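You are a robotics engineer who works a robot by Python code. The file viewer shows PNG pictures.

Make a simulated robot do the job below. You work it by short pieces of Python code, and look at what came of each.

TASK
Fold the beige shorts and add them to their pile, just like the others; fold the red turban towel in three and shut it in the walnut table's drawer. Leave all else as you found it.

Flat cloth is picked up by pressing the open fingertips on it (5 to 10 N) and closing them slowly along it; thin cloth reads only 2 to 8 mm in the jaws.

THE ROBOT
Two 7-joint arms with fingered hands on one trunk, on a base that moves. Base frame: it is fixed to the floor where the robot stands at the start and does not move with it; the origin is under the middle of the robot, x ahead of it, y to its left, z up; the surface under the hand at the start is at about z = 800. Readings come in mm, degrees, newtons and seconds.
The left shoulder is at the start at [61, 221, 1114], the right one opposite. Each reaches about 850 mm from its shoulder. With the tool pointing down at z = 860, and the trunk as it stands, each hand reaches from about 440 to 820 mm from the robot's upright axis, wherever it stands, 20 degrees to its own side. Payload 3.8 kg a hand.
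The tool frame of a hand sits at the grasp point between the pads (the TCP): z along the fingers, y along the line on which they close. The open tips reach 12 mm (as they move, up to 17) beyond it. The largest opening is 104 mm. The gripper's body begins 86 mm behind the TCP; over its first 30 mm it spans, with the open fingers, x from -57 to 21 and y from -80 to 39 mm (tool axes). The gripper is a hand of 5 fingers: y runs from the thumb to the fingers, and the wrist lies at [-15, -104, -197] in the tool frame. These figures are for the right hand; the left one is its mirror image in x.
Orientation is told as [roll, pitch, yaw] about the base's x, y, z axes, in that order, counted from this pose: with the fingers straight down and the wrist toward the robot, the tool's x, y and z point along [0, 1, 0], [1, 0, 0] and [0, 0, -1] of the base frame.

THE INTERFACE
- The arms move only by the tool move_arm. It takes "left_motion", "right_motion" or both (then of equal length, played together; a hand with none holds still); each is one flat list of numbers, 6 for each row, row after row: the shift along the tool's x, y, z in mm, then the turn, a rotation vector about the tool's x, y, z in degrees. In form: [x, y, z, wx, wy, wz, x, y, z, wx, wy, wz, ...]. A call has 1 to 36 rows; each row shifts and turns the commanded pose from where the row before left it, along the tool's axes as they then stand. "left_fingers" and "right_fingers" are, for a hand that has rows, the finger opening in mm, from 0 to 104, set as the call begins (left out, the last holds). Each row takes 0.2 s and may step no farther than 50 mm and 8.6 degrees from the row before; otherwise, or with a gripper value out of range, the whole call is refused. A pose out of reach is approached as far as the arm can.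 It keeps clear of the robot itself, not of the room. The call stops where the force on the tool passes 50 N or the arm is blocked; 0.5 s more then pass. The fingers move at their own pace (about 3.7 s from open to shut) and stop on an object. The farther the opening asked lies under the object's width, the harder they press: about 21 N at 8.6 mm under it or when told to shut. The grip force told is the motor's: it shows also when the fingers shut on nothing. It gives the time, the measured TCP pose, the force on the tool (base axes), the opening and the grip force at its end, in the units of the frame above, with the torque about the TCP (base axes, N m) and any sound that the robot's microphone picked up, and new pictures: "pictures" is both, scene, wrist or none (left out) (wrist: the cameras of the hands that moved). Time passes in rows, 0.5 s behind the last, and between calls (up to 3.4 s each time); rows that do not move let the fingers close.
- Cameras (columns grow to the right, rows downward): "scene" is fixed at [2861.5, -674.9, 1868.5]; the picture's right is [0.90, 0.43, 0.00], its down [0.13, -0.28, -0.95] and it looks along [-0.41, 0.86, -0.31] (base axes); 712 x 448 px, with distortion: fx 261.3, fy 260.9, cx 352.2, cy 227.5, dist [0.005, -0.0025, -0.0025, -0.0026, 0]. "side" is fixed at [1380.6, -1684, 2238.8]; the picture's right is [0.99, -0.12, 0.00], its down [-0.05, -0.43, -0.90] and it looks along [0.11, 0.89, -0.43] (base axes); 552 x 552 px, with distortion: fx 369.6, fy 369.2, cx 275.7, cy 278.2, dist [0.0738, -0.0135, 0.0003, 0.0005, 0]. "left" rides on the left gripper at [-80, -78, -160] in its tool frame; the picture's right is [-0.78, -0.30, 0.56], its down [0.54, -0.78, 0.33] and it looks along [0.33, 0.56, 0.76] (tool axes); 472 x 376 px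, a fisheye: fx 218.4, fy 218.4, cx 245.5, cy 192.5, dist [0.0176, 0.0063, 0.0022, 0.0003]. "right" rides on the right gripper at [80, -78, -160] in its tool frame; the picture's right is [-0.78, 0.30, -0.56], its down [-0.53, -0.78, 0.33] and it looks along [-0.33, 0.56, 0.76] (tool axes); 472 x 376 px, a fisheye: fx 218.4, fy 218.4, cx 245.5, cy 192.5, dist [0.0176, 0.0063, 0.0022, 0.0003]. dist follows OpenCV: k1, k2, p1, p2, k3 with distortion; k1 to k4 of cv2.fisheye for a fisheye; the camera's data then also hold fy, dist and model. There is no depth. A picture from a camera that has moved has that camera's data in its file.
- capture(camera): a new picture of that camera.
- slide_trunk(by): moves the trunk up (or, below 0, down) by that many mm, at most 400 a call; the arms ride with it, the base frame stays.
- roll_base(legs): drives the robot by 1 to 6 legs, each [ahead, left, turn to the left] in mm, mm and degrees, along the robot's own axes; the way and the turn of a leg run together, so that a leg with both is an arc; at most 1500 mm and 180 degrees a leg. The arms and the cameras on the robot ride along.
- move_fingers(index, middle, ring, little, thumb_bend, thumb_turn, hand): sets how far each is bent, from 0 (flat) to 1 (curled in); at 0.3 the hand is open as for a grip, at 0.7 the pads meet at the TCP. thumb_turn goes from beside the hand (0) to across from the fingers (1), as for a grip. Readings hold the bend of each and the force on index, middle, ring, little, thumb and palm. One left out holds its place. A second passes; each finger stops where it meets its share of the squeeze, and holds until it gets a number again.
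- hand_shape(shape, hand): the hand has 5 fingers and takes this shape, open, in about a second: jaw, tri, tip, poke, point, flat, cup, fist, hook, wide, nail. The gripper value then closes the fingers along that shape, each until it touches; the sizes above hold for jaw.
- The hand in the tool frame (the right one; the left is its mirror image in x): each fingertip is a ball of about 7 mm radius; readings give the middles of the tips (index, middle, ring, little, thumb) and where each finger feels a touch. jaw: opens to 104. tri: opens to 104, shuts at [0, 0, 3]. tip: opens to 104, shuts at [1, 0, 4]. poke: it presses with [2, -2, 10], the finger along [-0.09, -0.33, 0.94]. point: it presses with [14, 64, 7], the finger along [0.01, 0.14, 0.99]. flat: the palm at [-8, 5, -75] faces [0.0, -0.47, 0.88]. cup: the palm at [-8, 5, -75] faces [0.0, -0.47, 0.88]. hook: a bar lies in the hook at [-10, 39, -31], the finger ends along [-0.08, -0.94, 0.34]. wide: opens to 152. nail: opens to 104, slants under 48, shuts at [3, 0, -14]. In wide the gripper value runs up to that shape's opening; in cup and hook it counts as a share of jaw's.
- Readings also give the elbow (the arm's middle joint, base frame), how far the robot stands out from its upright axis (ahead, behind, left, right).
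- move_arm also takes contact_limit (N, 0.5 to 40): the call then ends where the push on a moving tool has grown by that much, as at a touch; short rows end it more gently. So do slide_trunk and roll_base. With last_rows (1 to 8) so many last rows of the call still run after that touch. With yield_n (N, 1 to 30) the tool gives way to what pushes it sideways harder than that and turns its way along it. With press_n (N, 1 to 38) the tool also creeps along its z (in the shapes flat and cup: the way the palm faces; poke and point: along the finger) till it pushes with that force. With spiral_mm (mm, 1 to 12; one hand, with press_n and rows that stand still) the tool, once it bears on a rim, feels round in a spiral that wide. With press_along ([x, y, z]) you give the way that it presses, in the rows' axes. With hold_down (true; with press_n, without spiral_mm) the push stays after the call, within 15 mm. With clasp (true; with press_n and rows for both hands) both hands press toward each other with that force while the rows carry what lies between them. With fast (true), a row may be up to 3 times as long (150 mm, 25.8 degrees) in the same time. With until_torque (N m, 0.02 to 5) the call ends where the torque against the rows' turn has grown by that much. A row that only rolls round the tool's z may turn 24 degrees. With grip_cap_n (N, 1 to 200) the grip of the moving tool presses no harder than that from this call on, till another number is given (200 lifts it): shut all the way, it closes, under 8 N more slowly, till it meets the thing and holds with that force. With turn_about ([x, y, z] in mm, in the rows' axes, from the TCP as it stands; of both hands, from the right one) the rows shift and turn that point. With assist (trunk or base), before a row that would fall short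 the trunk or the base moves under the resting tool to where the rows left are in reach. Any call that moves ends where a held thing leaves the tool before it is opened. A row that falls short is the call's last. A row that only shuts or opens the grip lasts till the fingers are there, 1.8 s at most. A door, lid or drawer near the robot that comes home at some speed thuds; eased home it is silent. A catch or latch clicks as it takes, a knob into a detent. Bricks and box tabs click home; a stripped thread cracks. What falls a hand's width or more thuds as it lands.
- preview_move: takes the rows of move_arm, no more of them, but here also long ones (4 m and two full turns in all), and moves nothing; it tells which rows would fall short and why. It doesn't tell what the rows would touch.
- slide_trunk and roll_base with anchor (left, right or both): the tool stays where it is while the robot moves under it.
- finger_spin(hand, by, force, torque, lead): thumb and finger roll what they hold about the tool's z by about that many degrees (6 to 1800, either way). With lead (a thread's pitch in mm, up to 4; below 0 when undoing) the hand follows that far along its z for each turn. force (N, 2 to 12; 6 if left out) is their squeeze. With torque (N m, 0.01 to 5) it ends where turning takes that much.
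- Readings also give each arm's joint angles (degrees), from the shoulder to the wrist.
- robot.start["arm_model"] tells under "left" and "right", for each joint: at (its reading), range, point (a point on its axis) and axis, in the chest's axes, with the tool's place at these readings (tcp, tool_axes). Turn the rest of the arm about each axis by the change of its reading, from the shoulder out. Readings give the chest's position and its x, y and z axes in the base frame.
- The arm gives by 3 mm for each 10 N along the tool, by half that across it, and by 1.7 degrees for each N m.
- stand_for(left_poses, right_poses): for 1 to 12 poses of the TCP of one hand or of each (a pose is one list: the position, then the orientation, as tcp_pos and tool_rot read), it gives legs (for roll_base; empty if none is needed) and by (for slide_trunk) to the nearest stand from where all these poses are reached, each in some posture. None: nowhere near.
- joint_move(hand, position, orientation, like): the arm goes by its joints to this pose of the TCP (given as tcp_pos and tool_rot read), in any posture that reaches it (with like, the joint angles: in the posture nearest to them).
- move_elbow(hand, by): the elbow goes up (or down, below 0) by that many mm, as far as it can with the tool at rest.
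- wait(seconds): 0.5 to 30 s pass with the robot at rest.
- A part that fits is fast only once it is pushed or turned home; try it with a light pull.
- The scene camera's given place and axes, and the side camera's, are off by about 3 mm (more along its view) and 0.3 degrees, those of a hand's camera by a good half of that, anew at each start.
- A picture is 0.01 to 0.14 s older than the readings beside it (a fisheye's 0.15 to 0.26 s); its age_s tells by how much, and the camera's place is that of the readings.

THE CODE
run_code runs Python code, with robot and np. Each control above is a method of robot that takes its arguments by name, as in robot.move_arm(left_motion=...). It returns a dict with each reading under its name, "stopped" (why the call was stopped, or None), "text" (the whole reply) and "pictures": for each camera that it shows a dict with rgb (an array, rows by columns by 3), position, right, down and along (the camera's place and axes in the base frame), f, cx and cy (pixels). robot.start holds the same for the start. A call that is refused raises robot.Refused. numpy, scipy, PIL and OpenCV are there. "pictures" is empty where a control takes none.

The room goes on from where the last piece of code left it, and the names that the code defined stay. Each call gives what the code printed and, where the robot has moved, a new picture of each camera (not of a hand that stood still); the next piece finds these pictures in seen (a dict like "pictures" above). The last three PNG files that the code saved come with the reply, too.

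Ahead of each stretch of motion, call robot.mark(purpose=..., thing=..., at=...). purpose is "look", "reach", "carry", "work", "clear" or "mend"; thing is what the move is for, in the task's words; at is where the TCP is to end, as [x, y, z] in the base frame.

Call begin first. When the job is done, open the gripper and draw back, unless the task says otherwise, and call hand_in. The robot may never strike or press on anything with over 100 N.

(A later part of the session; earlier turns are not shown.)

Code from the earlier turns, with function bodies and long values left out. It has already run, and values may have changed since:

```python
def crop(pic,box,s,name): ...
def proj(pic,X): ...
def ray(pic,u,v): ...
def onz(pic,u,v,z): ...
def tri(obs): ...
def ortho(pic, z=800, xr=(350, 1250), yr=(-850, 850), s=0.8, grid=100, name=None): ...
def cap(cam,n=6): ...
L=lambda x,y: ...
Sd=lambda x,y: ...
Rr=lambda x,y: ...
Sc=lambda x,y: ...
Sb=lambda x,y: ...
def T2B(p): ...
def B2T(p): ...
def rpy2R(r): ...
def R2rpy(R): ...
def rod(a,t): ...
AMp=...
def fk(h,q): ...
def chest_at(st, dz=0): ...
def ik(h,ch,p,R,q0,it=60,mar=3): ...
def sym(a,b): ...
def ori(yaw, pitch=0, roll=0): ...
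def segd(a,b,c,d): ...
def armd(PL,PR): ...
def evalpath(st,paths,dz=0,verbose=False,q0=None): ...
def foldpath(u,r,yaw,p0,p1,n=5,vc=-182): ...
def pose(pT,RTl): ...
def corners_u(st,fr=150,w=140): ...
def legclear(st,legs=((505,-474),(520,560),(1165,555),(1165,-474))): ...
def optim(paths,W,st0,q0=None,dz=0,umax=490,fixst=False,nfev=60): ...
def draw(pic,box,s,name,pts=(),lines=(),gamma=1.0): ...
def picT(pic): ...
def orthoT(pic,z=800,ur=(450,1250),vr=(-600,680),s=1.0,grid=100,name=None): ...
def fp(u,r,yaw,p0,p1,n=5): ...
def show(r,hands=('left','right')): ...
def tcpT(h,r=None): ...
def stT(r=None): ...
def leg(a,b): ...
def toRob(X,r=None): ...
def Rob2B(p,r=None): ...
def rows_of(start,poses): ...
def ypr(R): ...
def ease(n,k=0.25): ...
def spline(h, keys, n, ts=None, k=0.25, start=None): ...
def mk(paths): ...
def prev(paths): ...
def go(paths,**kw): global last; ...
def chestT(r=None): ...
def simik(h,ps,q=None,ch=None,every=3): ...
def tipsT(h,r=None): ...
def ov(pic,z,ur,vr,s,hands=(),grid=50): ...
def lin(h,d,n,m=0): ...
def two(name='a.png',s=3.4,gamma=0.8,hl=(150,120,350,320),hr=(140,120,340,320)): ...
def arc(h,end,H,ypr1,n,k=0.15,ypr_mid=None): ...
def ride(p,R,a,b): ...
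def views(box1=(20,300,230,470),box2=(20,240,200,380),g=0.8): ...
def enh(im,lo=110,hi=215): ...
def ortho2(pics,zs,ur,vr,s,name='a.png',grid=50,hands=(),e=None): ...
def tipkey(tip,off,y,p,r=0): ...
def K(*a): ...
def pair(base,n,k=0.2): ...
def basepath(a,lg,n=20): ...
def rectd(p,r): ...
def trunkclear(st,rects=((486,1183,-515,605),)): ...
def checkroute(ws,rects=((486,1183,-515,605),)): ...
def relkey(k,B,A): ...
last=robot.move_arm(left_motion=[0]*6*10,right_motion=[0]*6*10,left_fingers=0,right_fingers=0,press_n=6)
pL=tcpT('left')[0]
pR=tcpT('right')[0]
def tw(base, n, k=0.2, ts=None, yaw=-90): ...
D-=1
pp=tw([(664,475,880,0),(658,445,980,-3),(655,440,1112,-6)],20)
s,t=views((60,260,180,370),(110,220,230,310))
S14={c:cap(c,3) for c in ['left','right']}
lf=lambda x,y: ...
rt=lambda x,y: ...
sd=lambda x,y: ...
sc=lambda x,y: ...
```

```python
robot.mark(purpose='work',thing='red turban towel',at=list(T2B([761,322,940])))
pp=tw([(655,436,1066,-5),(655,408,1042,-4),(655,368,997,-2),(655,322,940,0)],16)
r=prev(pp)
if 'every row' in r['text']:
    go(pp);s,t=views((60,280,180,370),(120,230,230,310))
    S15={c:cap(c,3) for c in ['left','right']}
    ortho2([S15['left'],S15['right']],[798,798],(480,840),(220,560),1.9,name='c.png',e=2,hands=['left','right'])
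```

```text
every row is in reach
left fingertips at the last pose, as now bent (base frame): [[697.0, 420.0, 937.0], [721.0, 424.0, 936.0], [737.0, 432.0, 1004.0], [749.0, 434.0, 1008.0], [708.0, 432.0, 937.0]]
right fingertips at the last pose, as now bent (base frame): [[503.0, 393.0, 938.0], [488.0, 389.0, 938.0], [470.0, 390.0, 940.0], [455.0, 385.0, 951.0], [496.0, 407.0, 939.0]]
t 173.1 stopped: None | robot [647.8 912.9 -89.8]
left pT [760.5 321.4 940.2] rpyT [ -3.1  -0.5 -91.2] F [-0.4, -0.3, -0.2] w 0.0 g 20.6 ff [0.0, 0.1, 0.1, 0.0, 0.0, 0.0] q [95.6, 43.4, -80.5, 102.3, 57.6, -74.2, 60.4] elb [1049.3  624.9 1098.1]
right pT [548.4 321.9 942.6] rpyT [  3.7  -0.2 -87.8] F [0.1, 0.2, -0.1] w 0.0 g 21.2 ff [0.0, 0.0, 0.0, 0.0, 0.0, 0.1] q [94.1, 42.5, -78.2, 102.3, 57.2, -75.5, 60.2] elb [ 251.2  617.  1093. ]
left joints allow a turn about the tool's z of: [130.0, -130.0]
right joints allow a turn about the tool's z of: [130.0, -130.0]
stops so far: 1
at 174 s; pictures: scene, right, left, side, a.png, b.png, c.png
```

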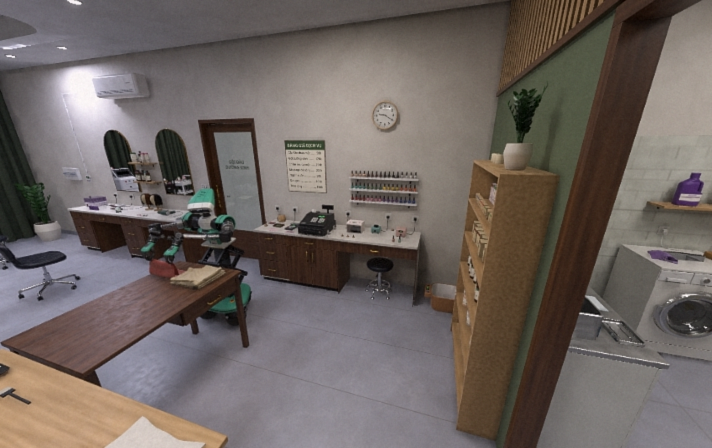

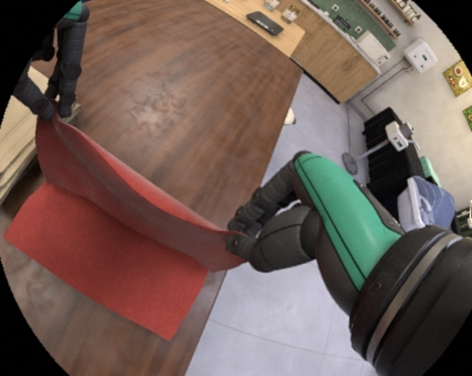

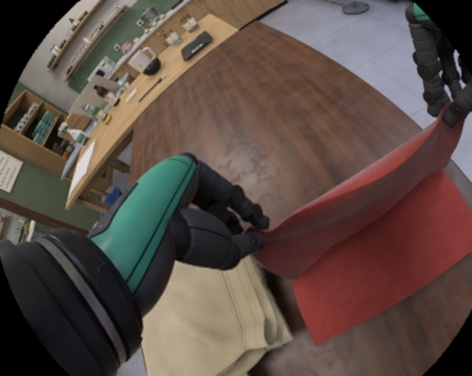

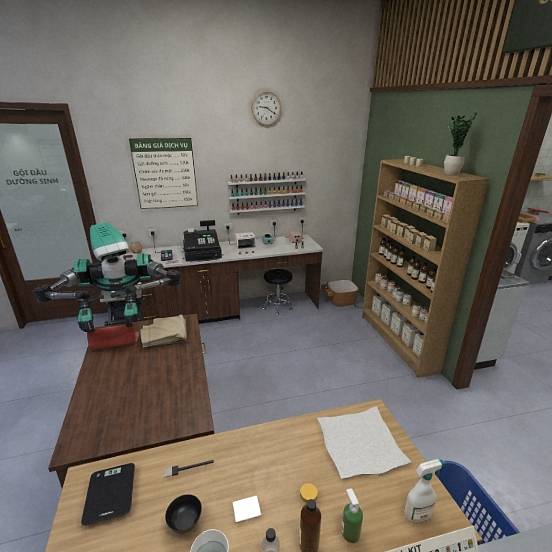

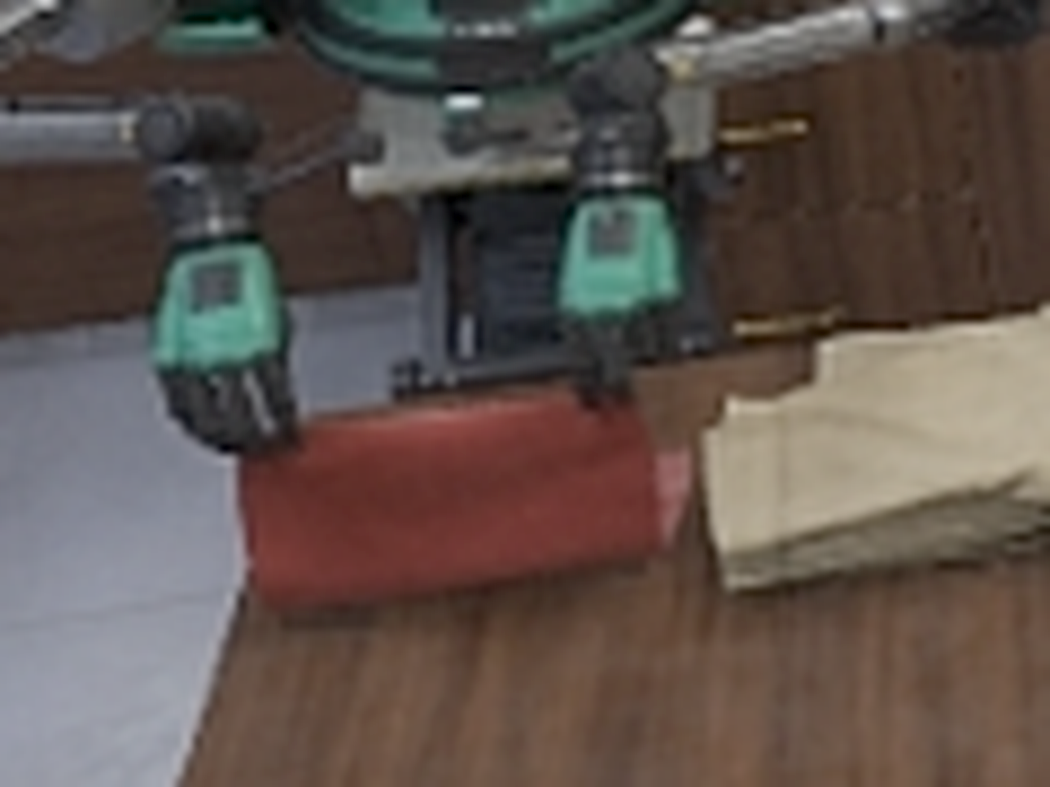

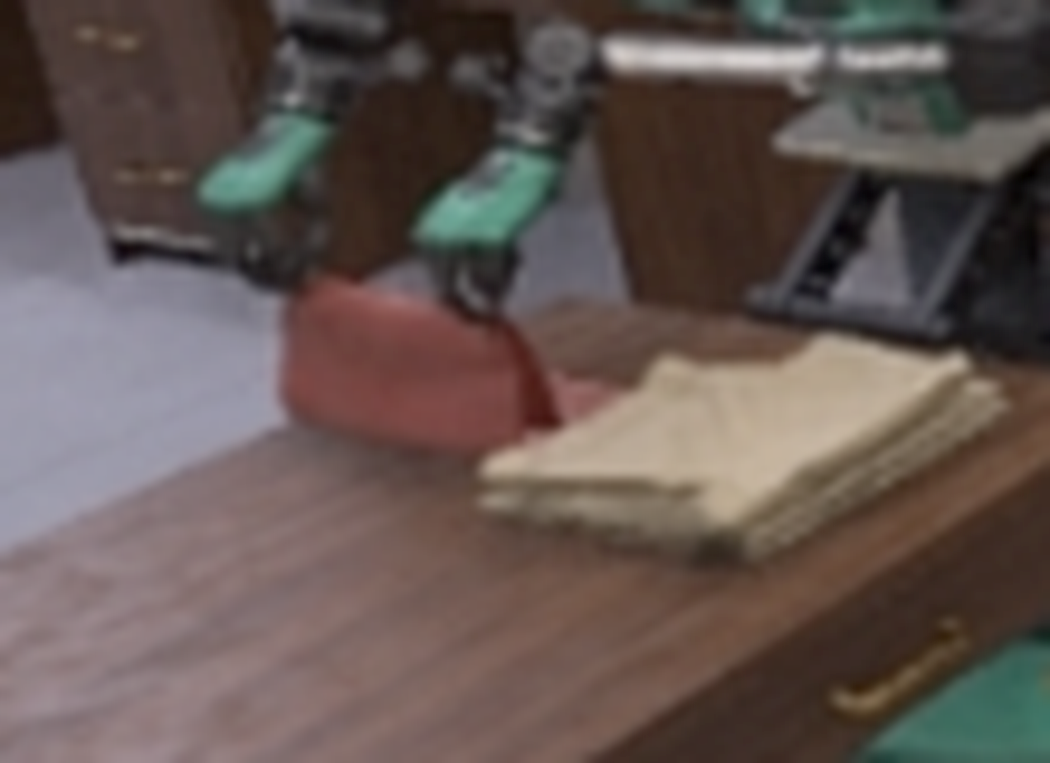

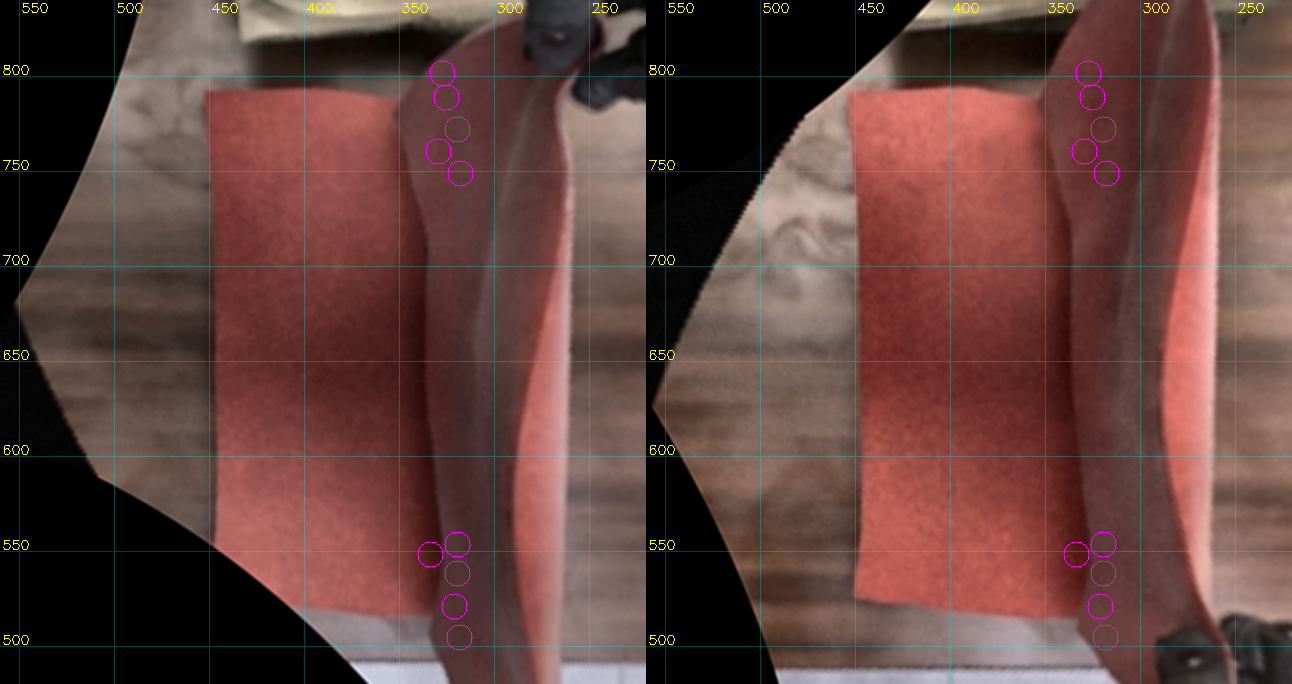

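```python
robot.mark(purpose='work',thing='red turban towel',at=list(T2B([761,442,826])))
pp=tw([(656,324,926,0),(656,348,905,-4),(657,392,870,-10),(657,428,838,-16),(657,441,825,-18)],16)
r=prev(pp)
if 'every row' in r['text']:
    go(pp);s,t=views((80,300,170,370),(130,245,220,305))
    S15={c:cap(c,3) for c in ['left','right']}
    ortho2([S15['left'],S15['right']],[803,803],(480,840),(220,560),1.9,name='c.png',e=2,hands=['left','right'])
```

```text
every row is in reach
left fingertips at the last pose, as now bent (base frame): [[683.0, 538.0, 823.0], [707.0, 542.0, 823.0], [720.0, 570.0, 886.0], [732.0, 574.0, 889.0], [694.0, 550.0, 820.0]]
right fingertips at the last pose, as now bent (base frame): [[489.0, 511.0, 824.0], [473.0, 508.0, 824.0], [456.0, 508.0, 825.0], [440.0, 507.0, 836.0], [482.0, 524.0, 819.0]]
t 177.5 stopped: None | robot [647.8 912.9 -89.8]
left pT [763.  441.8 826.1] rpyT [ -2.7 -17.6 -90.8] F [-0.6, -0.9, 0.2] w 0.0 g 21.2 ff [0.0, 0.0, 0.0, 0.0, 0.0, 0.1] q [77.5, 57.8, -94.5, 134.3, 9.0, -73.0, 91.2] elb [1101.   691.5 1040.9]
right pT [550.6 441.1 826.9] rpyT [  4.1 -17.8 -88. ] F [0.5, -0.2, -0.1] w 0.0 g 21.2 ff [0.0, 0.1, 0.1, 0.0, 0.0, 0.0] q [74.3, 56.1, -91.4, 133.9, 8.2, -73.3, 90.6] elb [ 201.   682.8 1030. ]
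left joints allow a turn about the tool's z of: [60.0, -90.0]
right joints allow a turn about the tool's z of: [90.0, -60.0]
stops so far: 1
at 178 s; pictures: scene, right, left, side, a.png, b.png, c.png
```

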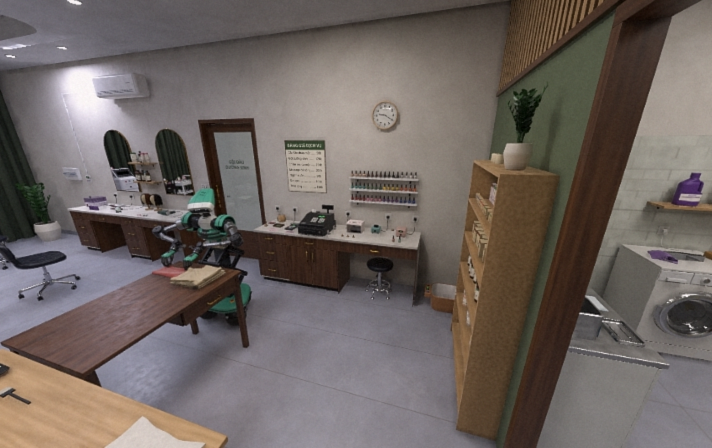

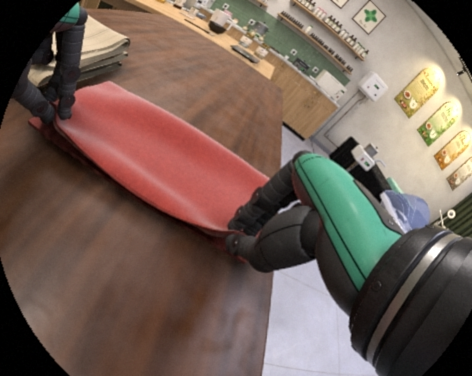

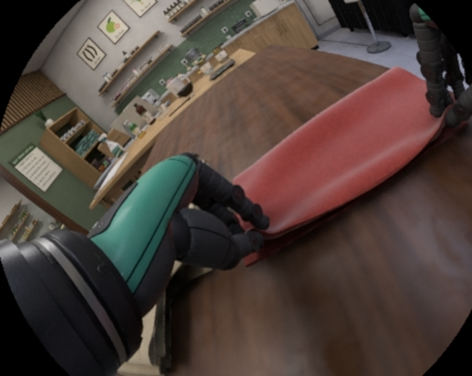

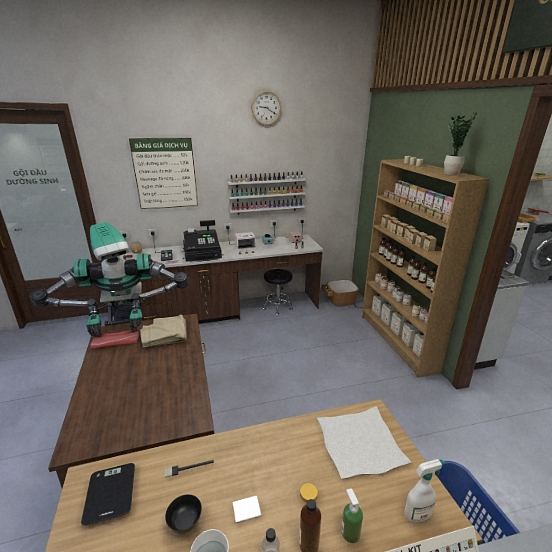

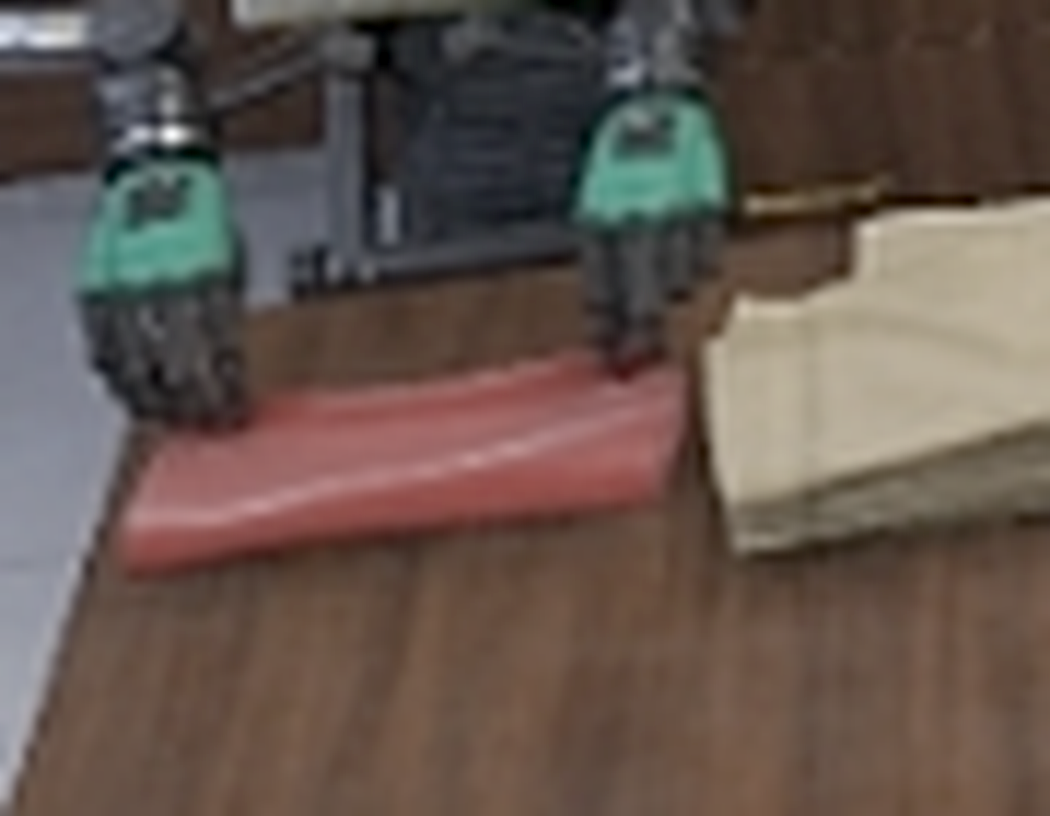

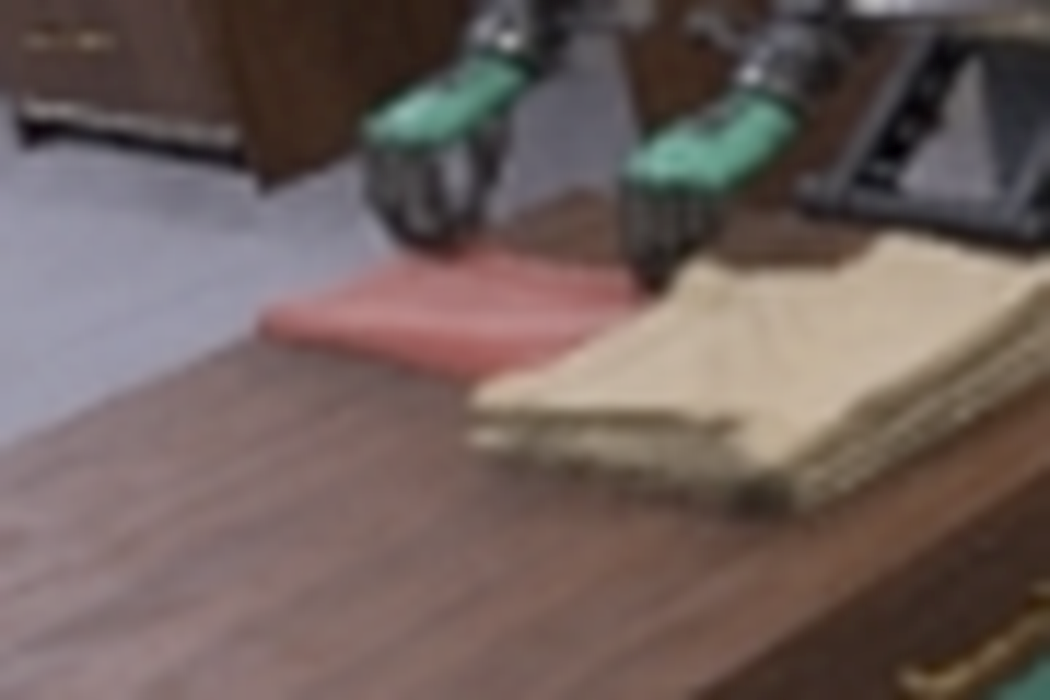

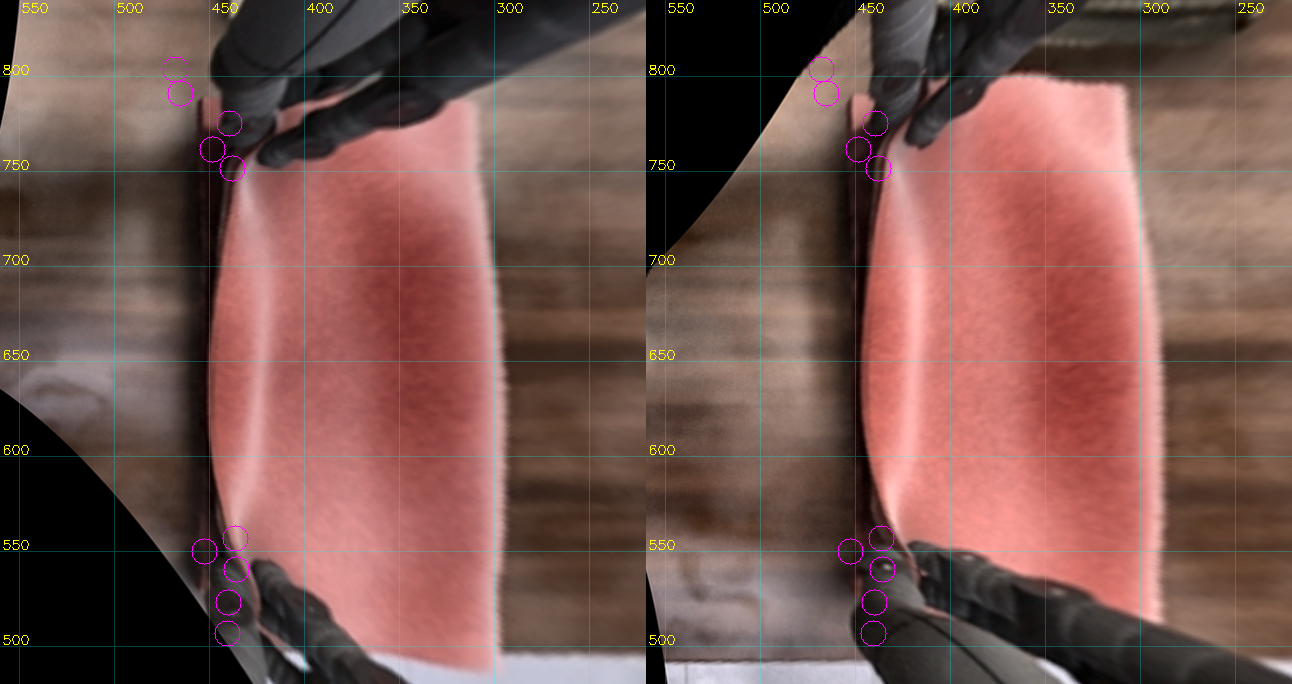

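```python
robot.mark(purpose='clear',thing='red turban towel',at=list(T2B([775,400,930])))
pp={'left':spline('left',[[763,445,830,-91,-17,-3],[763,446,850,-91,-14,-3],[772,400,930,-91,0,-3]],12,[0.35,0.55,1]),'right':spline('right',[[550.5,444,831,-88,-17,4],[550,445,851,-88,-14,4],[545,400,930,-88,0,4]],12,[0.35,0.55,1])}
go(pp,left_fingers=40,right_fingers=40);s,t=views((80,300,170,370),(130,245,220,305))
S16={c:cap(c,4) for c in ['left','right']}
ortho2([S16['left'],S16['right']],[806,806],(480,840),(220,560),1.9,name='c.png',e=2)
```

```text
t 180.4 stopped: None | robot [647.8 912.9 -89.8]
left pT [772.8 399.9 929.3] rpyT [ -3.4  -0.1 -91.1] F [-0.2, -0.5, -0.2] w 41.0 g 0.1 ff [0.0, 0.0, 0.0, 0.0, 0.0, 0.0] q [94.0, 54.1, -80.6, 121.3, 56.2, -77.5, 68.5] elb [1088.7  662.1 1093.9]
right pT [545.2 400.3 930.5] rpyT [  4.1  -0.2 -88. ] F [-0.1, 0.4, -0.3] w 38.9 g 0.1 ff [0.1, 0.1, 0.1, 0.1, 0.0, 0.0] q [91.2, 51.2, -77.6, 121.1, 54.6, -79.7, 69.7] elb [ 218.1  646.1 1084.8]
left joints allow a turn about the tool's z of: [210.0, -120.0]
right joints allow a turn about the tool's z of: [120.0, -220.0]
stops so far: 1
at 180 s; pictures: scene, right, left, side, a.png, b.png, c.png
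```

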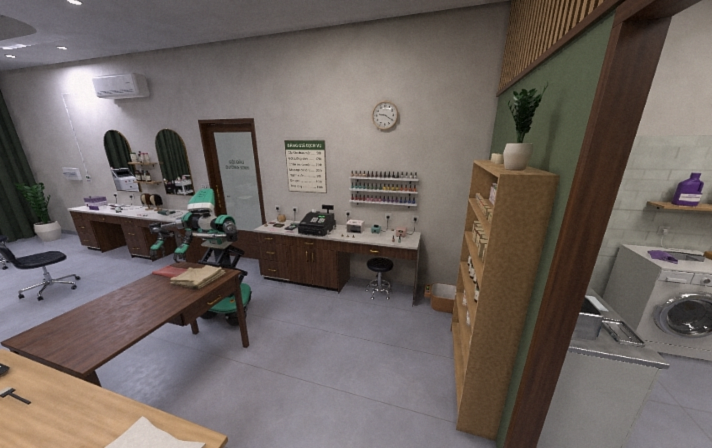

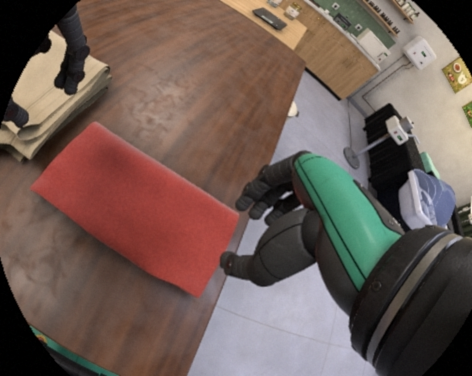

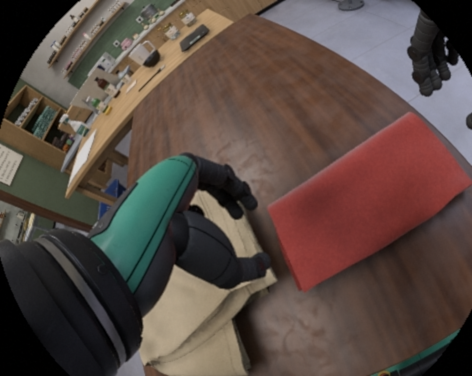

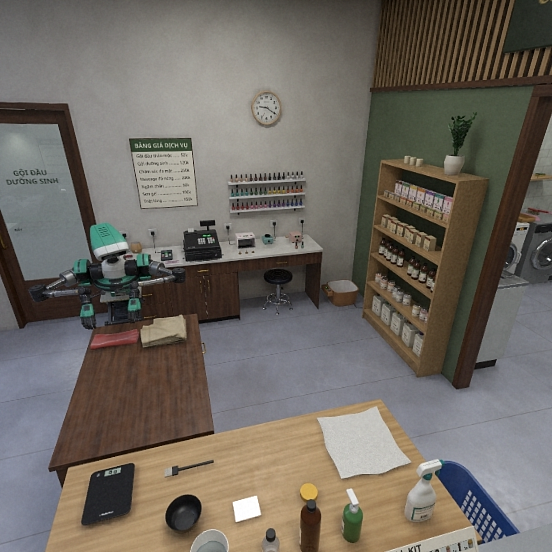

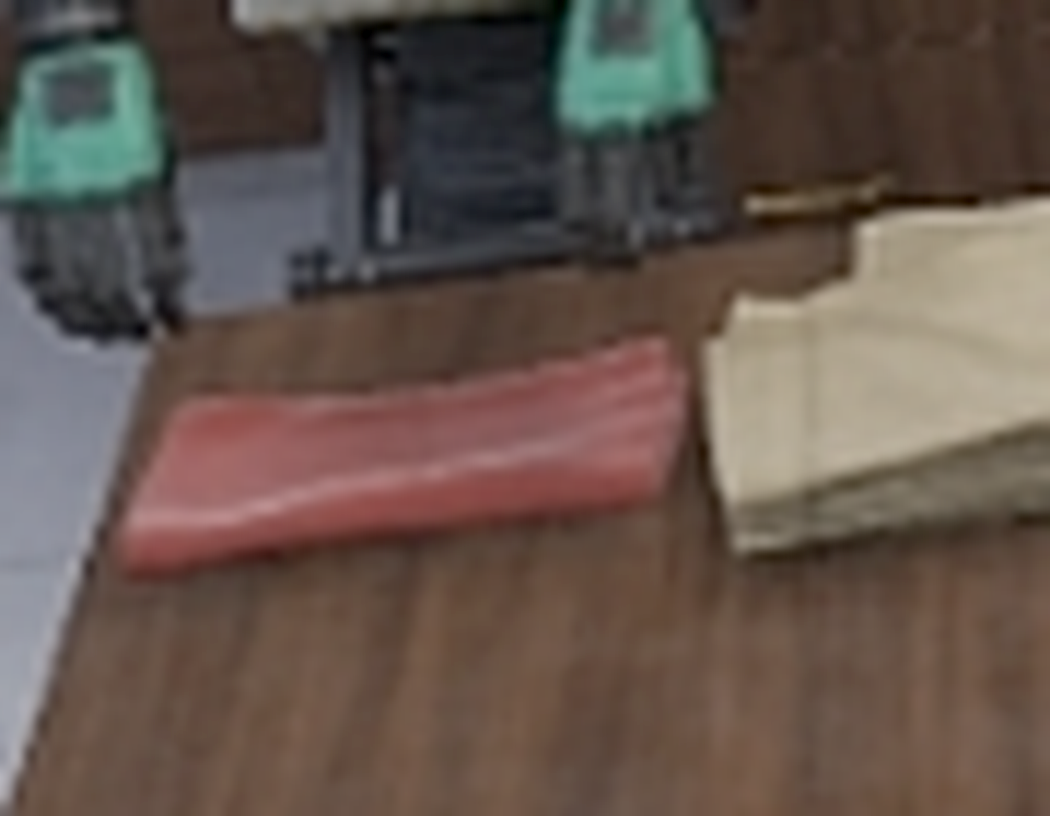

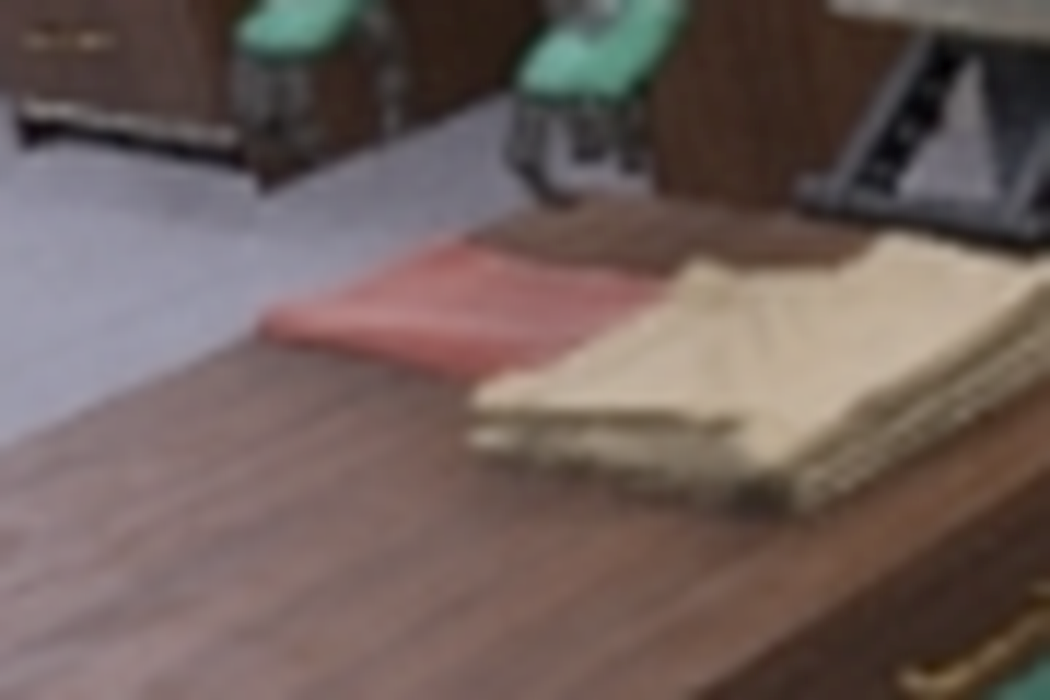

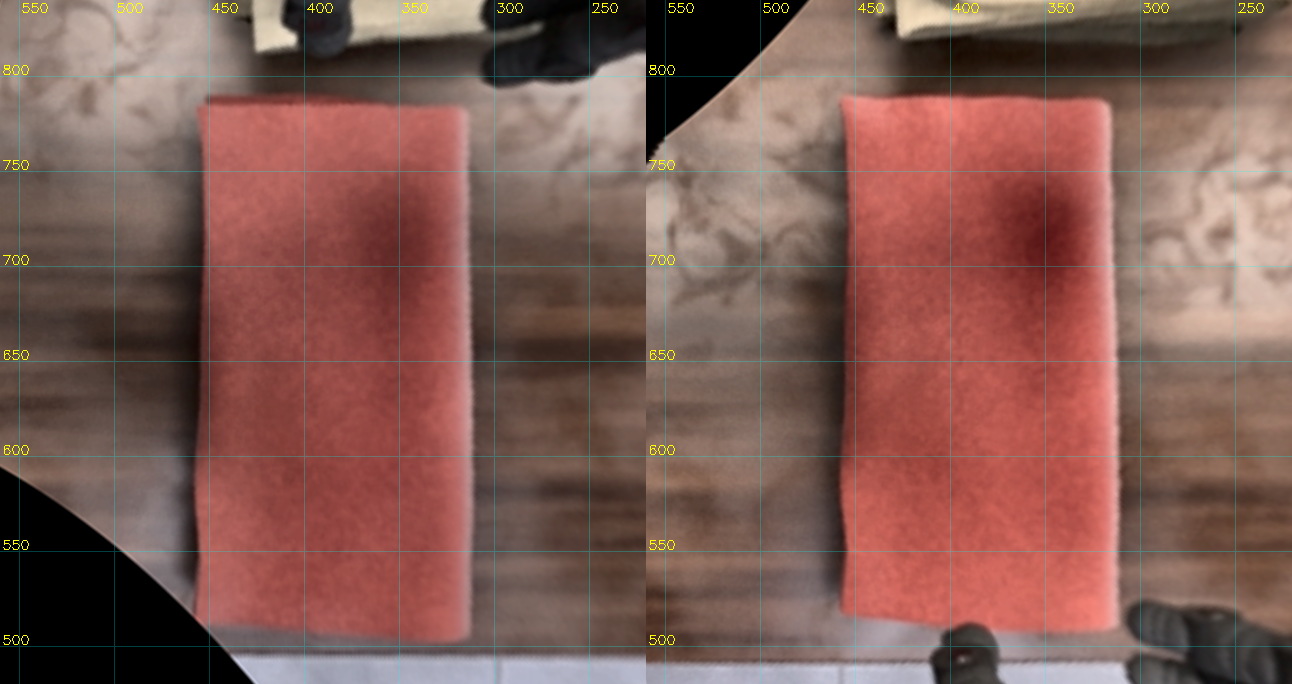

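```python
import inspect
s=cap('side',4);t=cap('scene',4)
draw(s,(0,0,552,552),2,'a.png');draw(t,(0,0,712,448),2,'b.png')
```

```text
at 180 s; pictures: a.png, b.png
```

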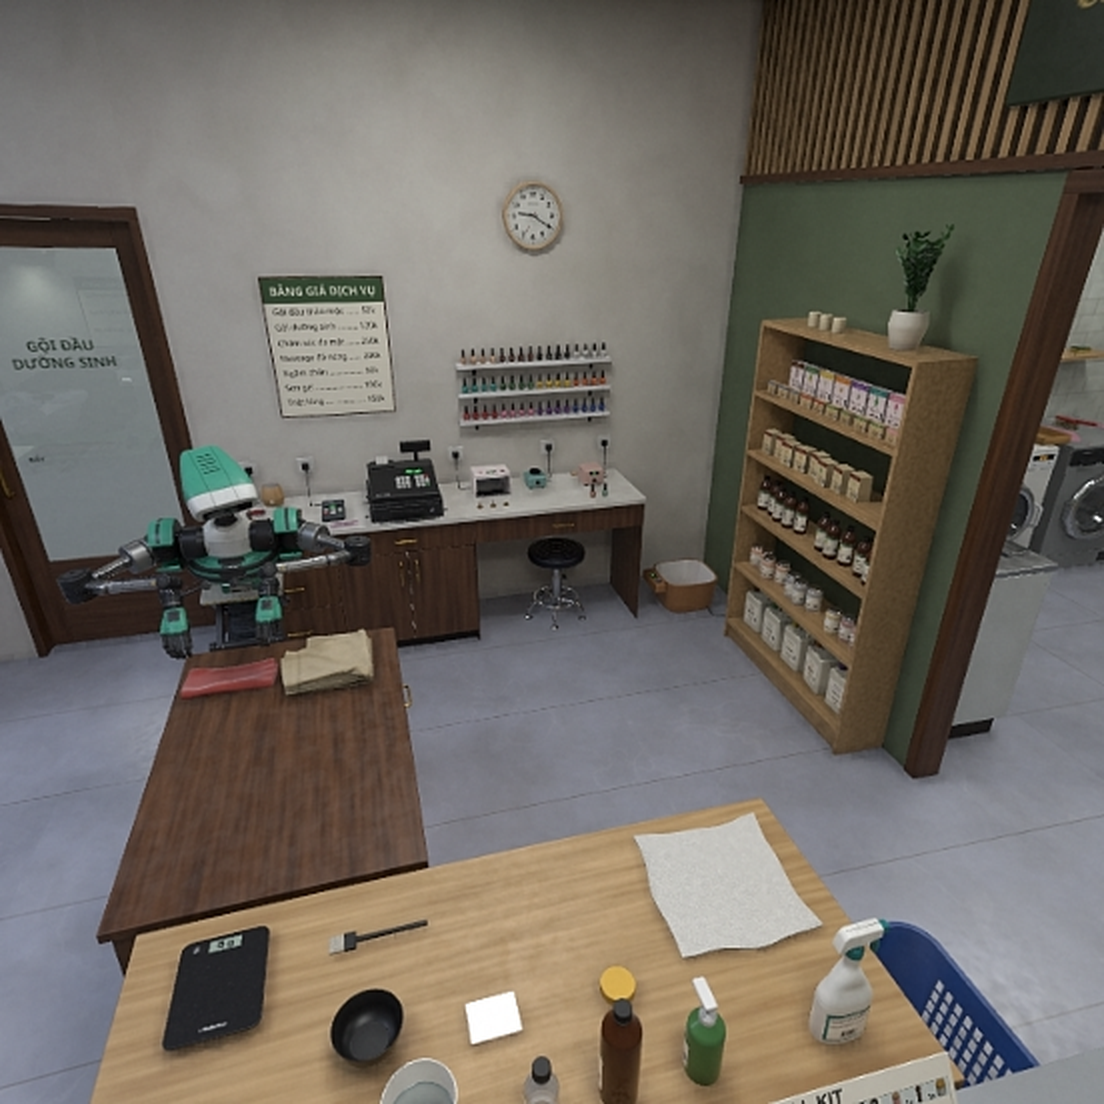

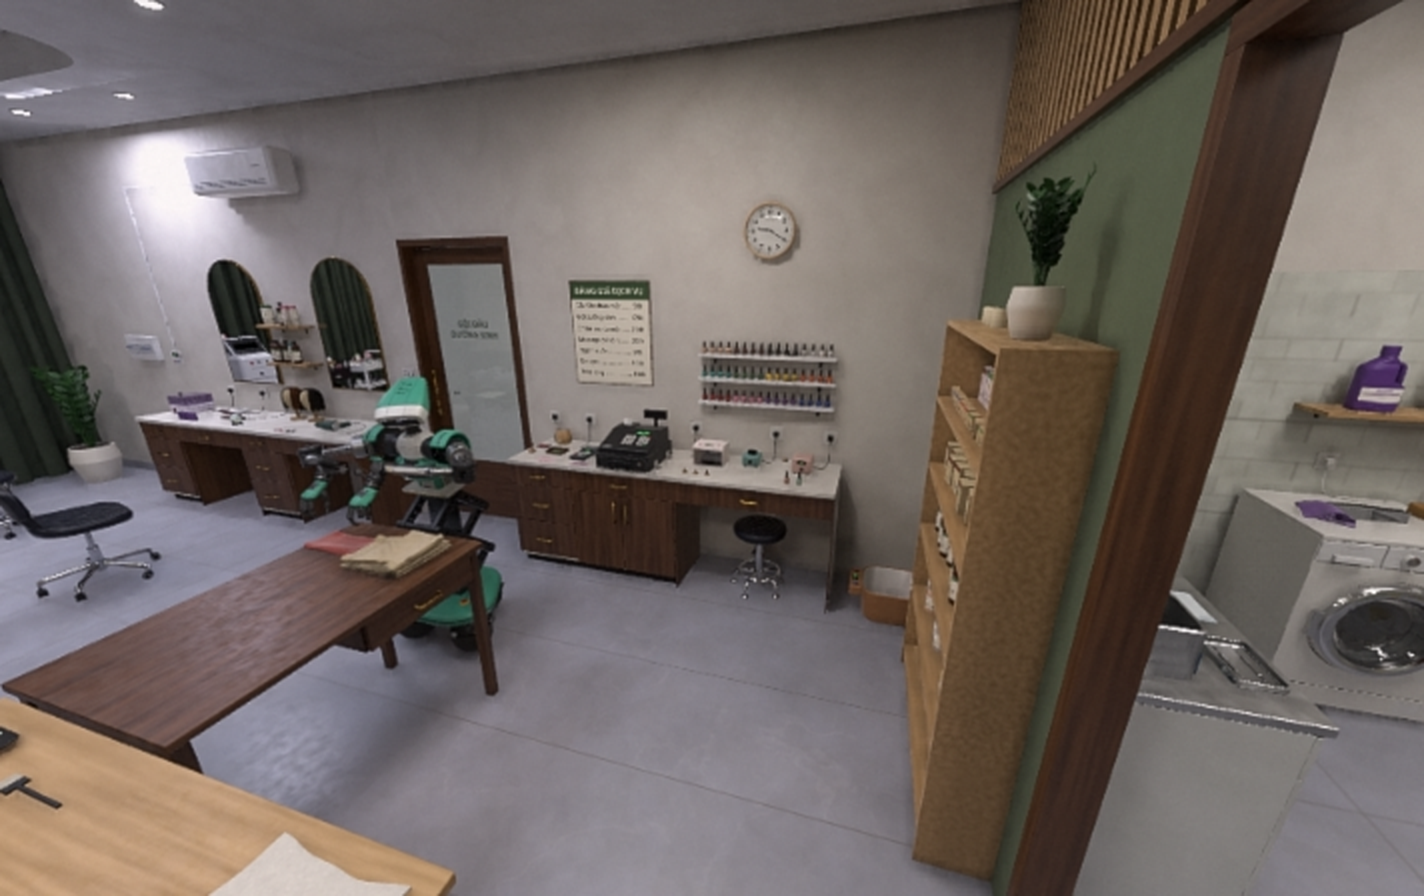

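```python
print(AMp['left']['rng'],AMp['right']['rng'])
s=cap('side',10);t=cap('scene',10)
draw(t,(150,250,260,350),10,'a.png',gamma=0.6)
pl=cap('left',6);pr=cap('right',6)
ortho2([pl,pr],[806,806],(470,850),(270,500),2.6,'b.png',e=3)
two('c.png',s=2.0,hl=(60,60,420,376),hr=(60,60,420,376))
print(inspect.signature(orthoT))
```

```text
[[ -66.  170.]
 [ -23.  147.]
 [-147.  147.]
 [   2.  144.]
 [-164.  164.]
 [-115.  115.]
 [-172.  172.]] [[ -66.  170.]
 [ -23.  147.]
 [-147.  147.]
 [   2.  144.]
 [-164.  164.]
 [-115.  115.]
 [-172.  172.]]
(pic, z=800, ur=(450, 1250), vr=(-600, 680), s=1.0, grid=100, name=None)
at 180 s; pictures: a.png, b.png, c.png
```

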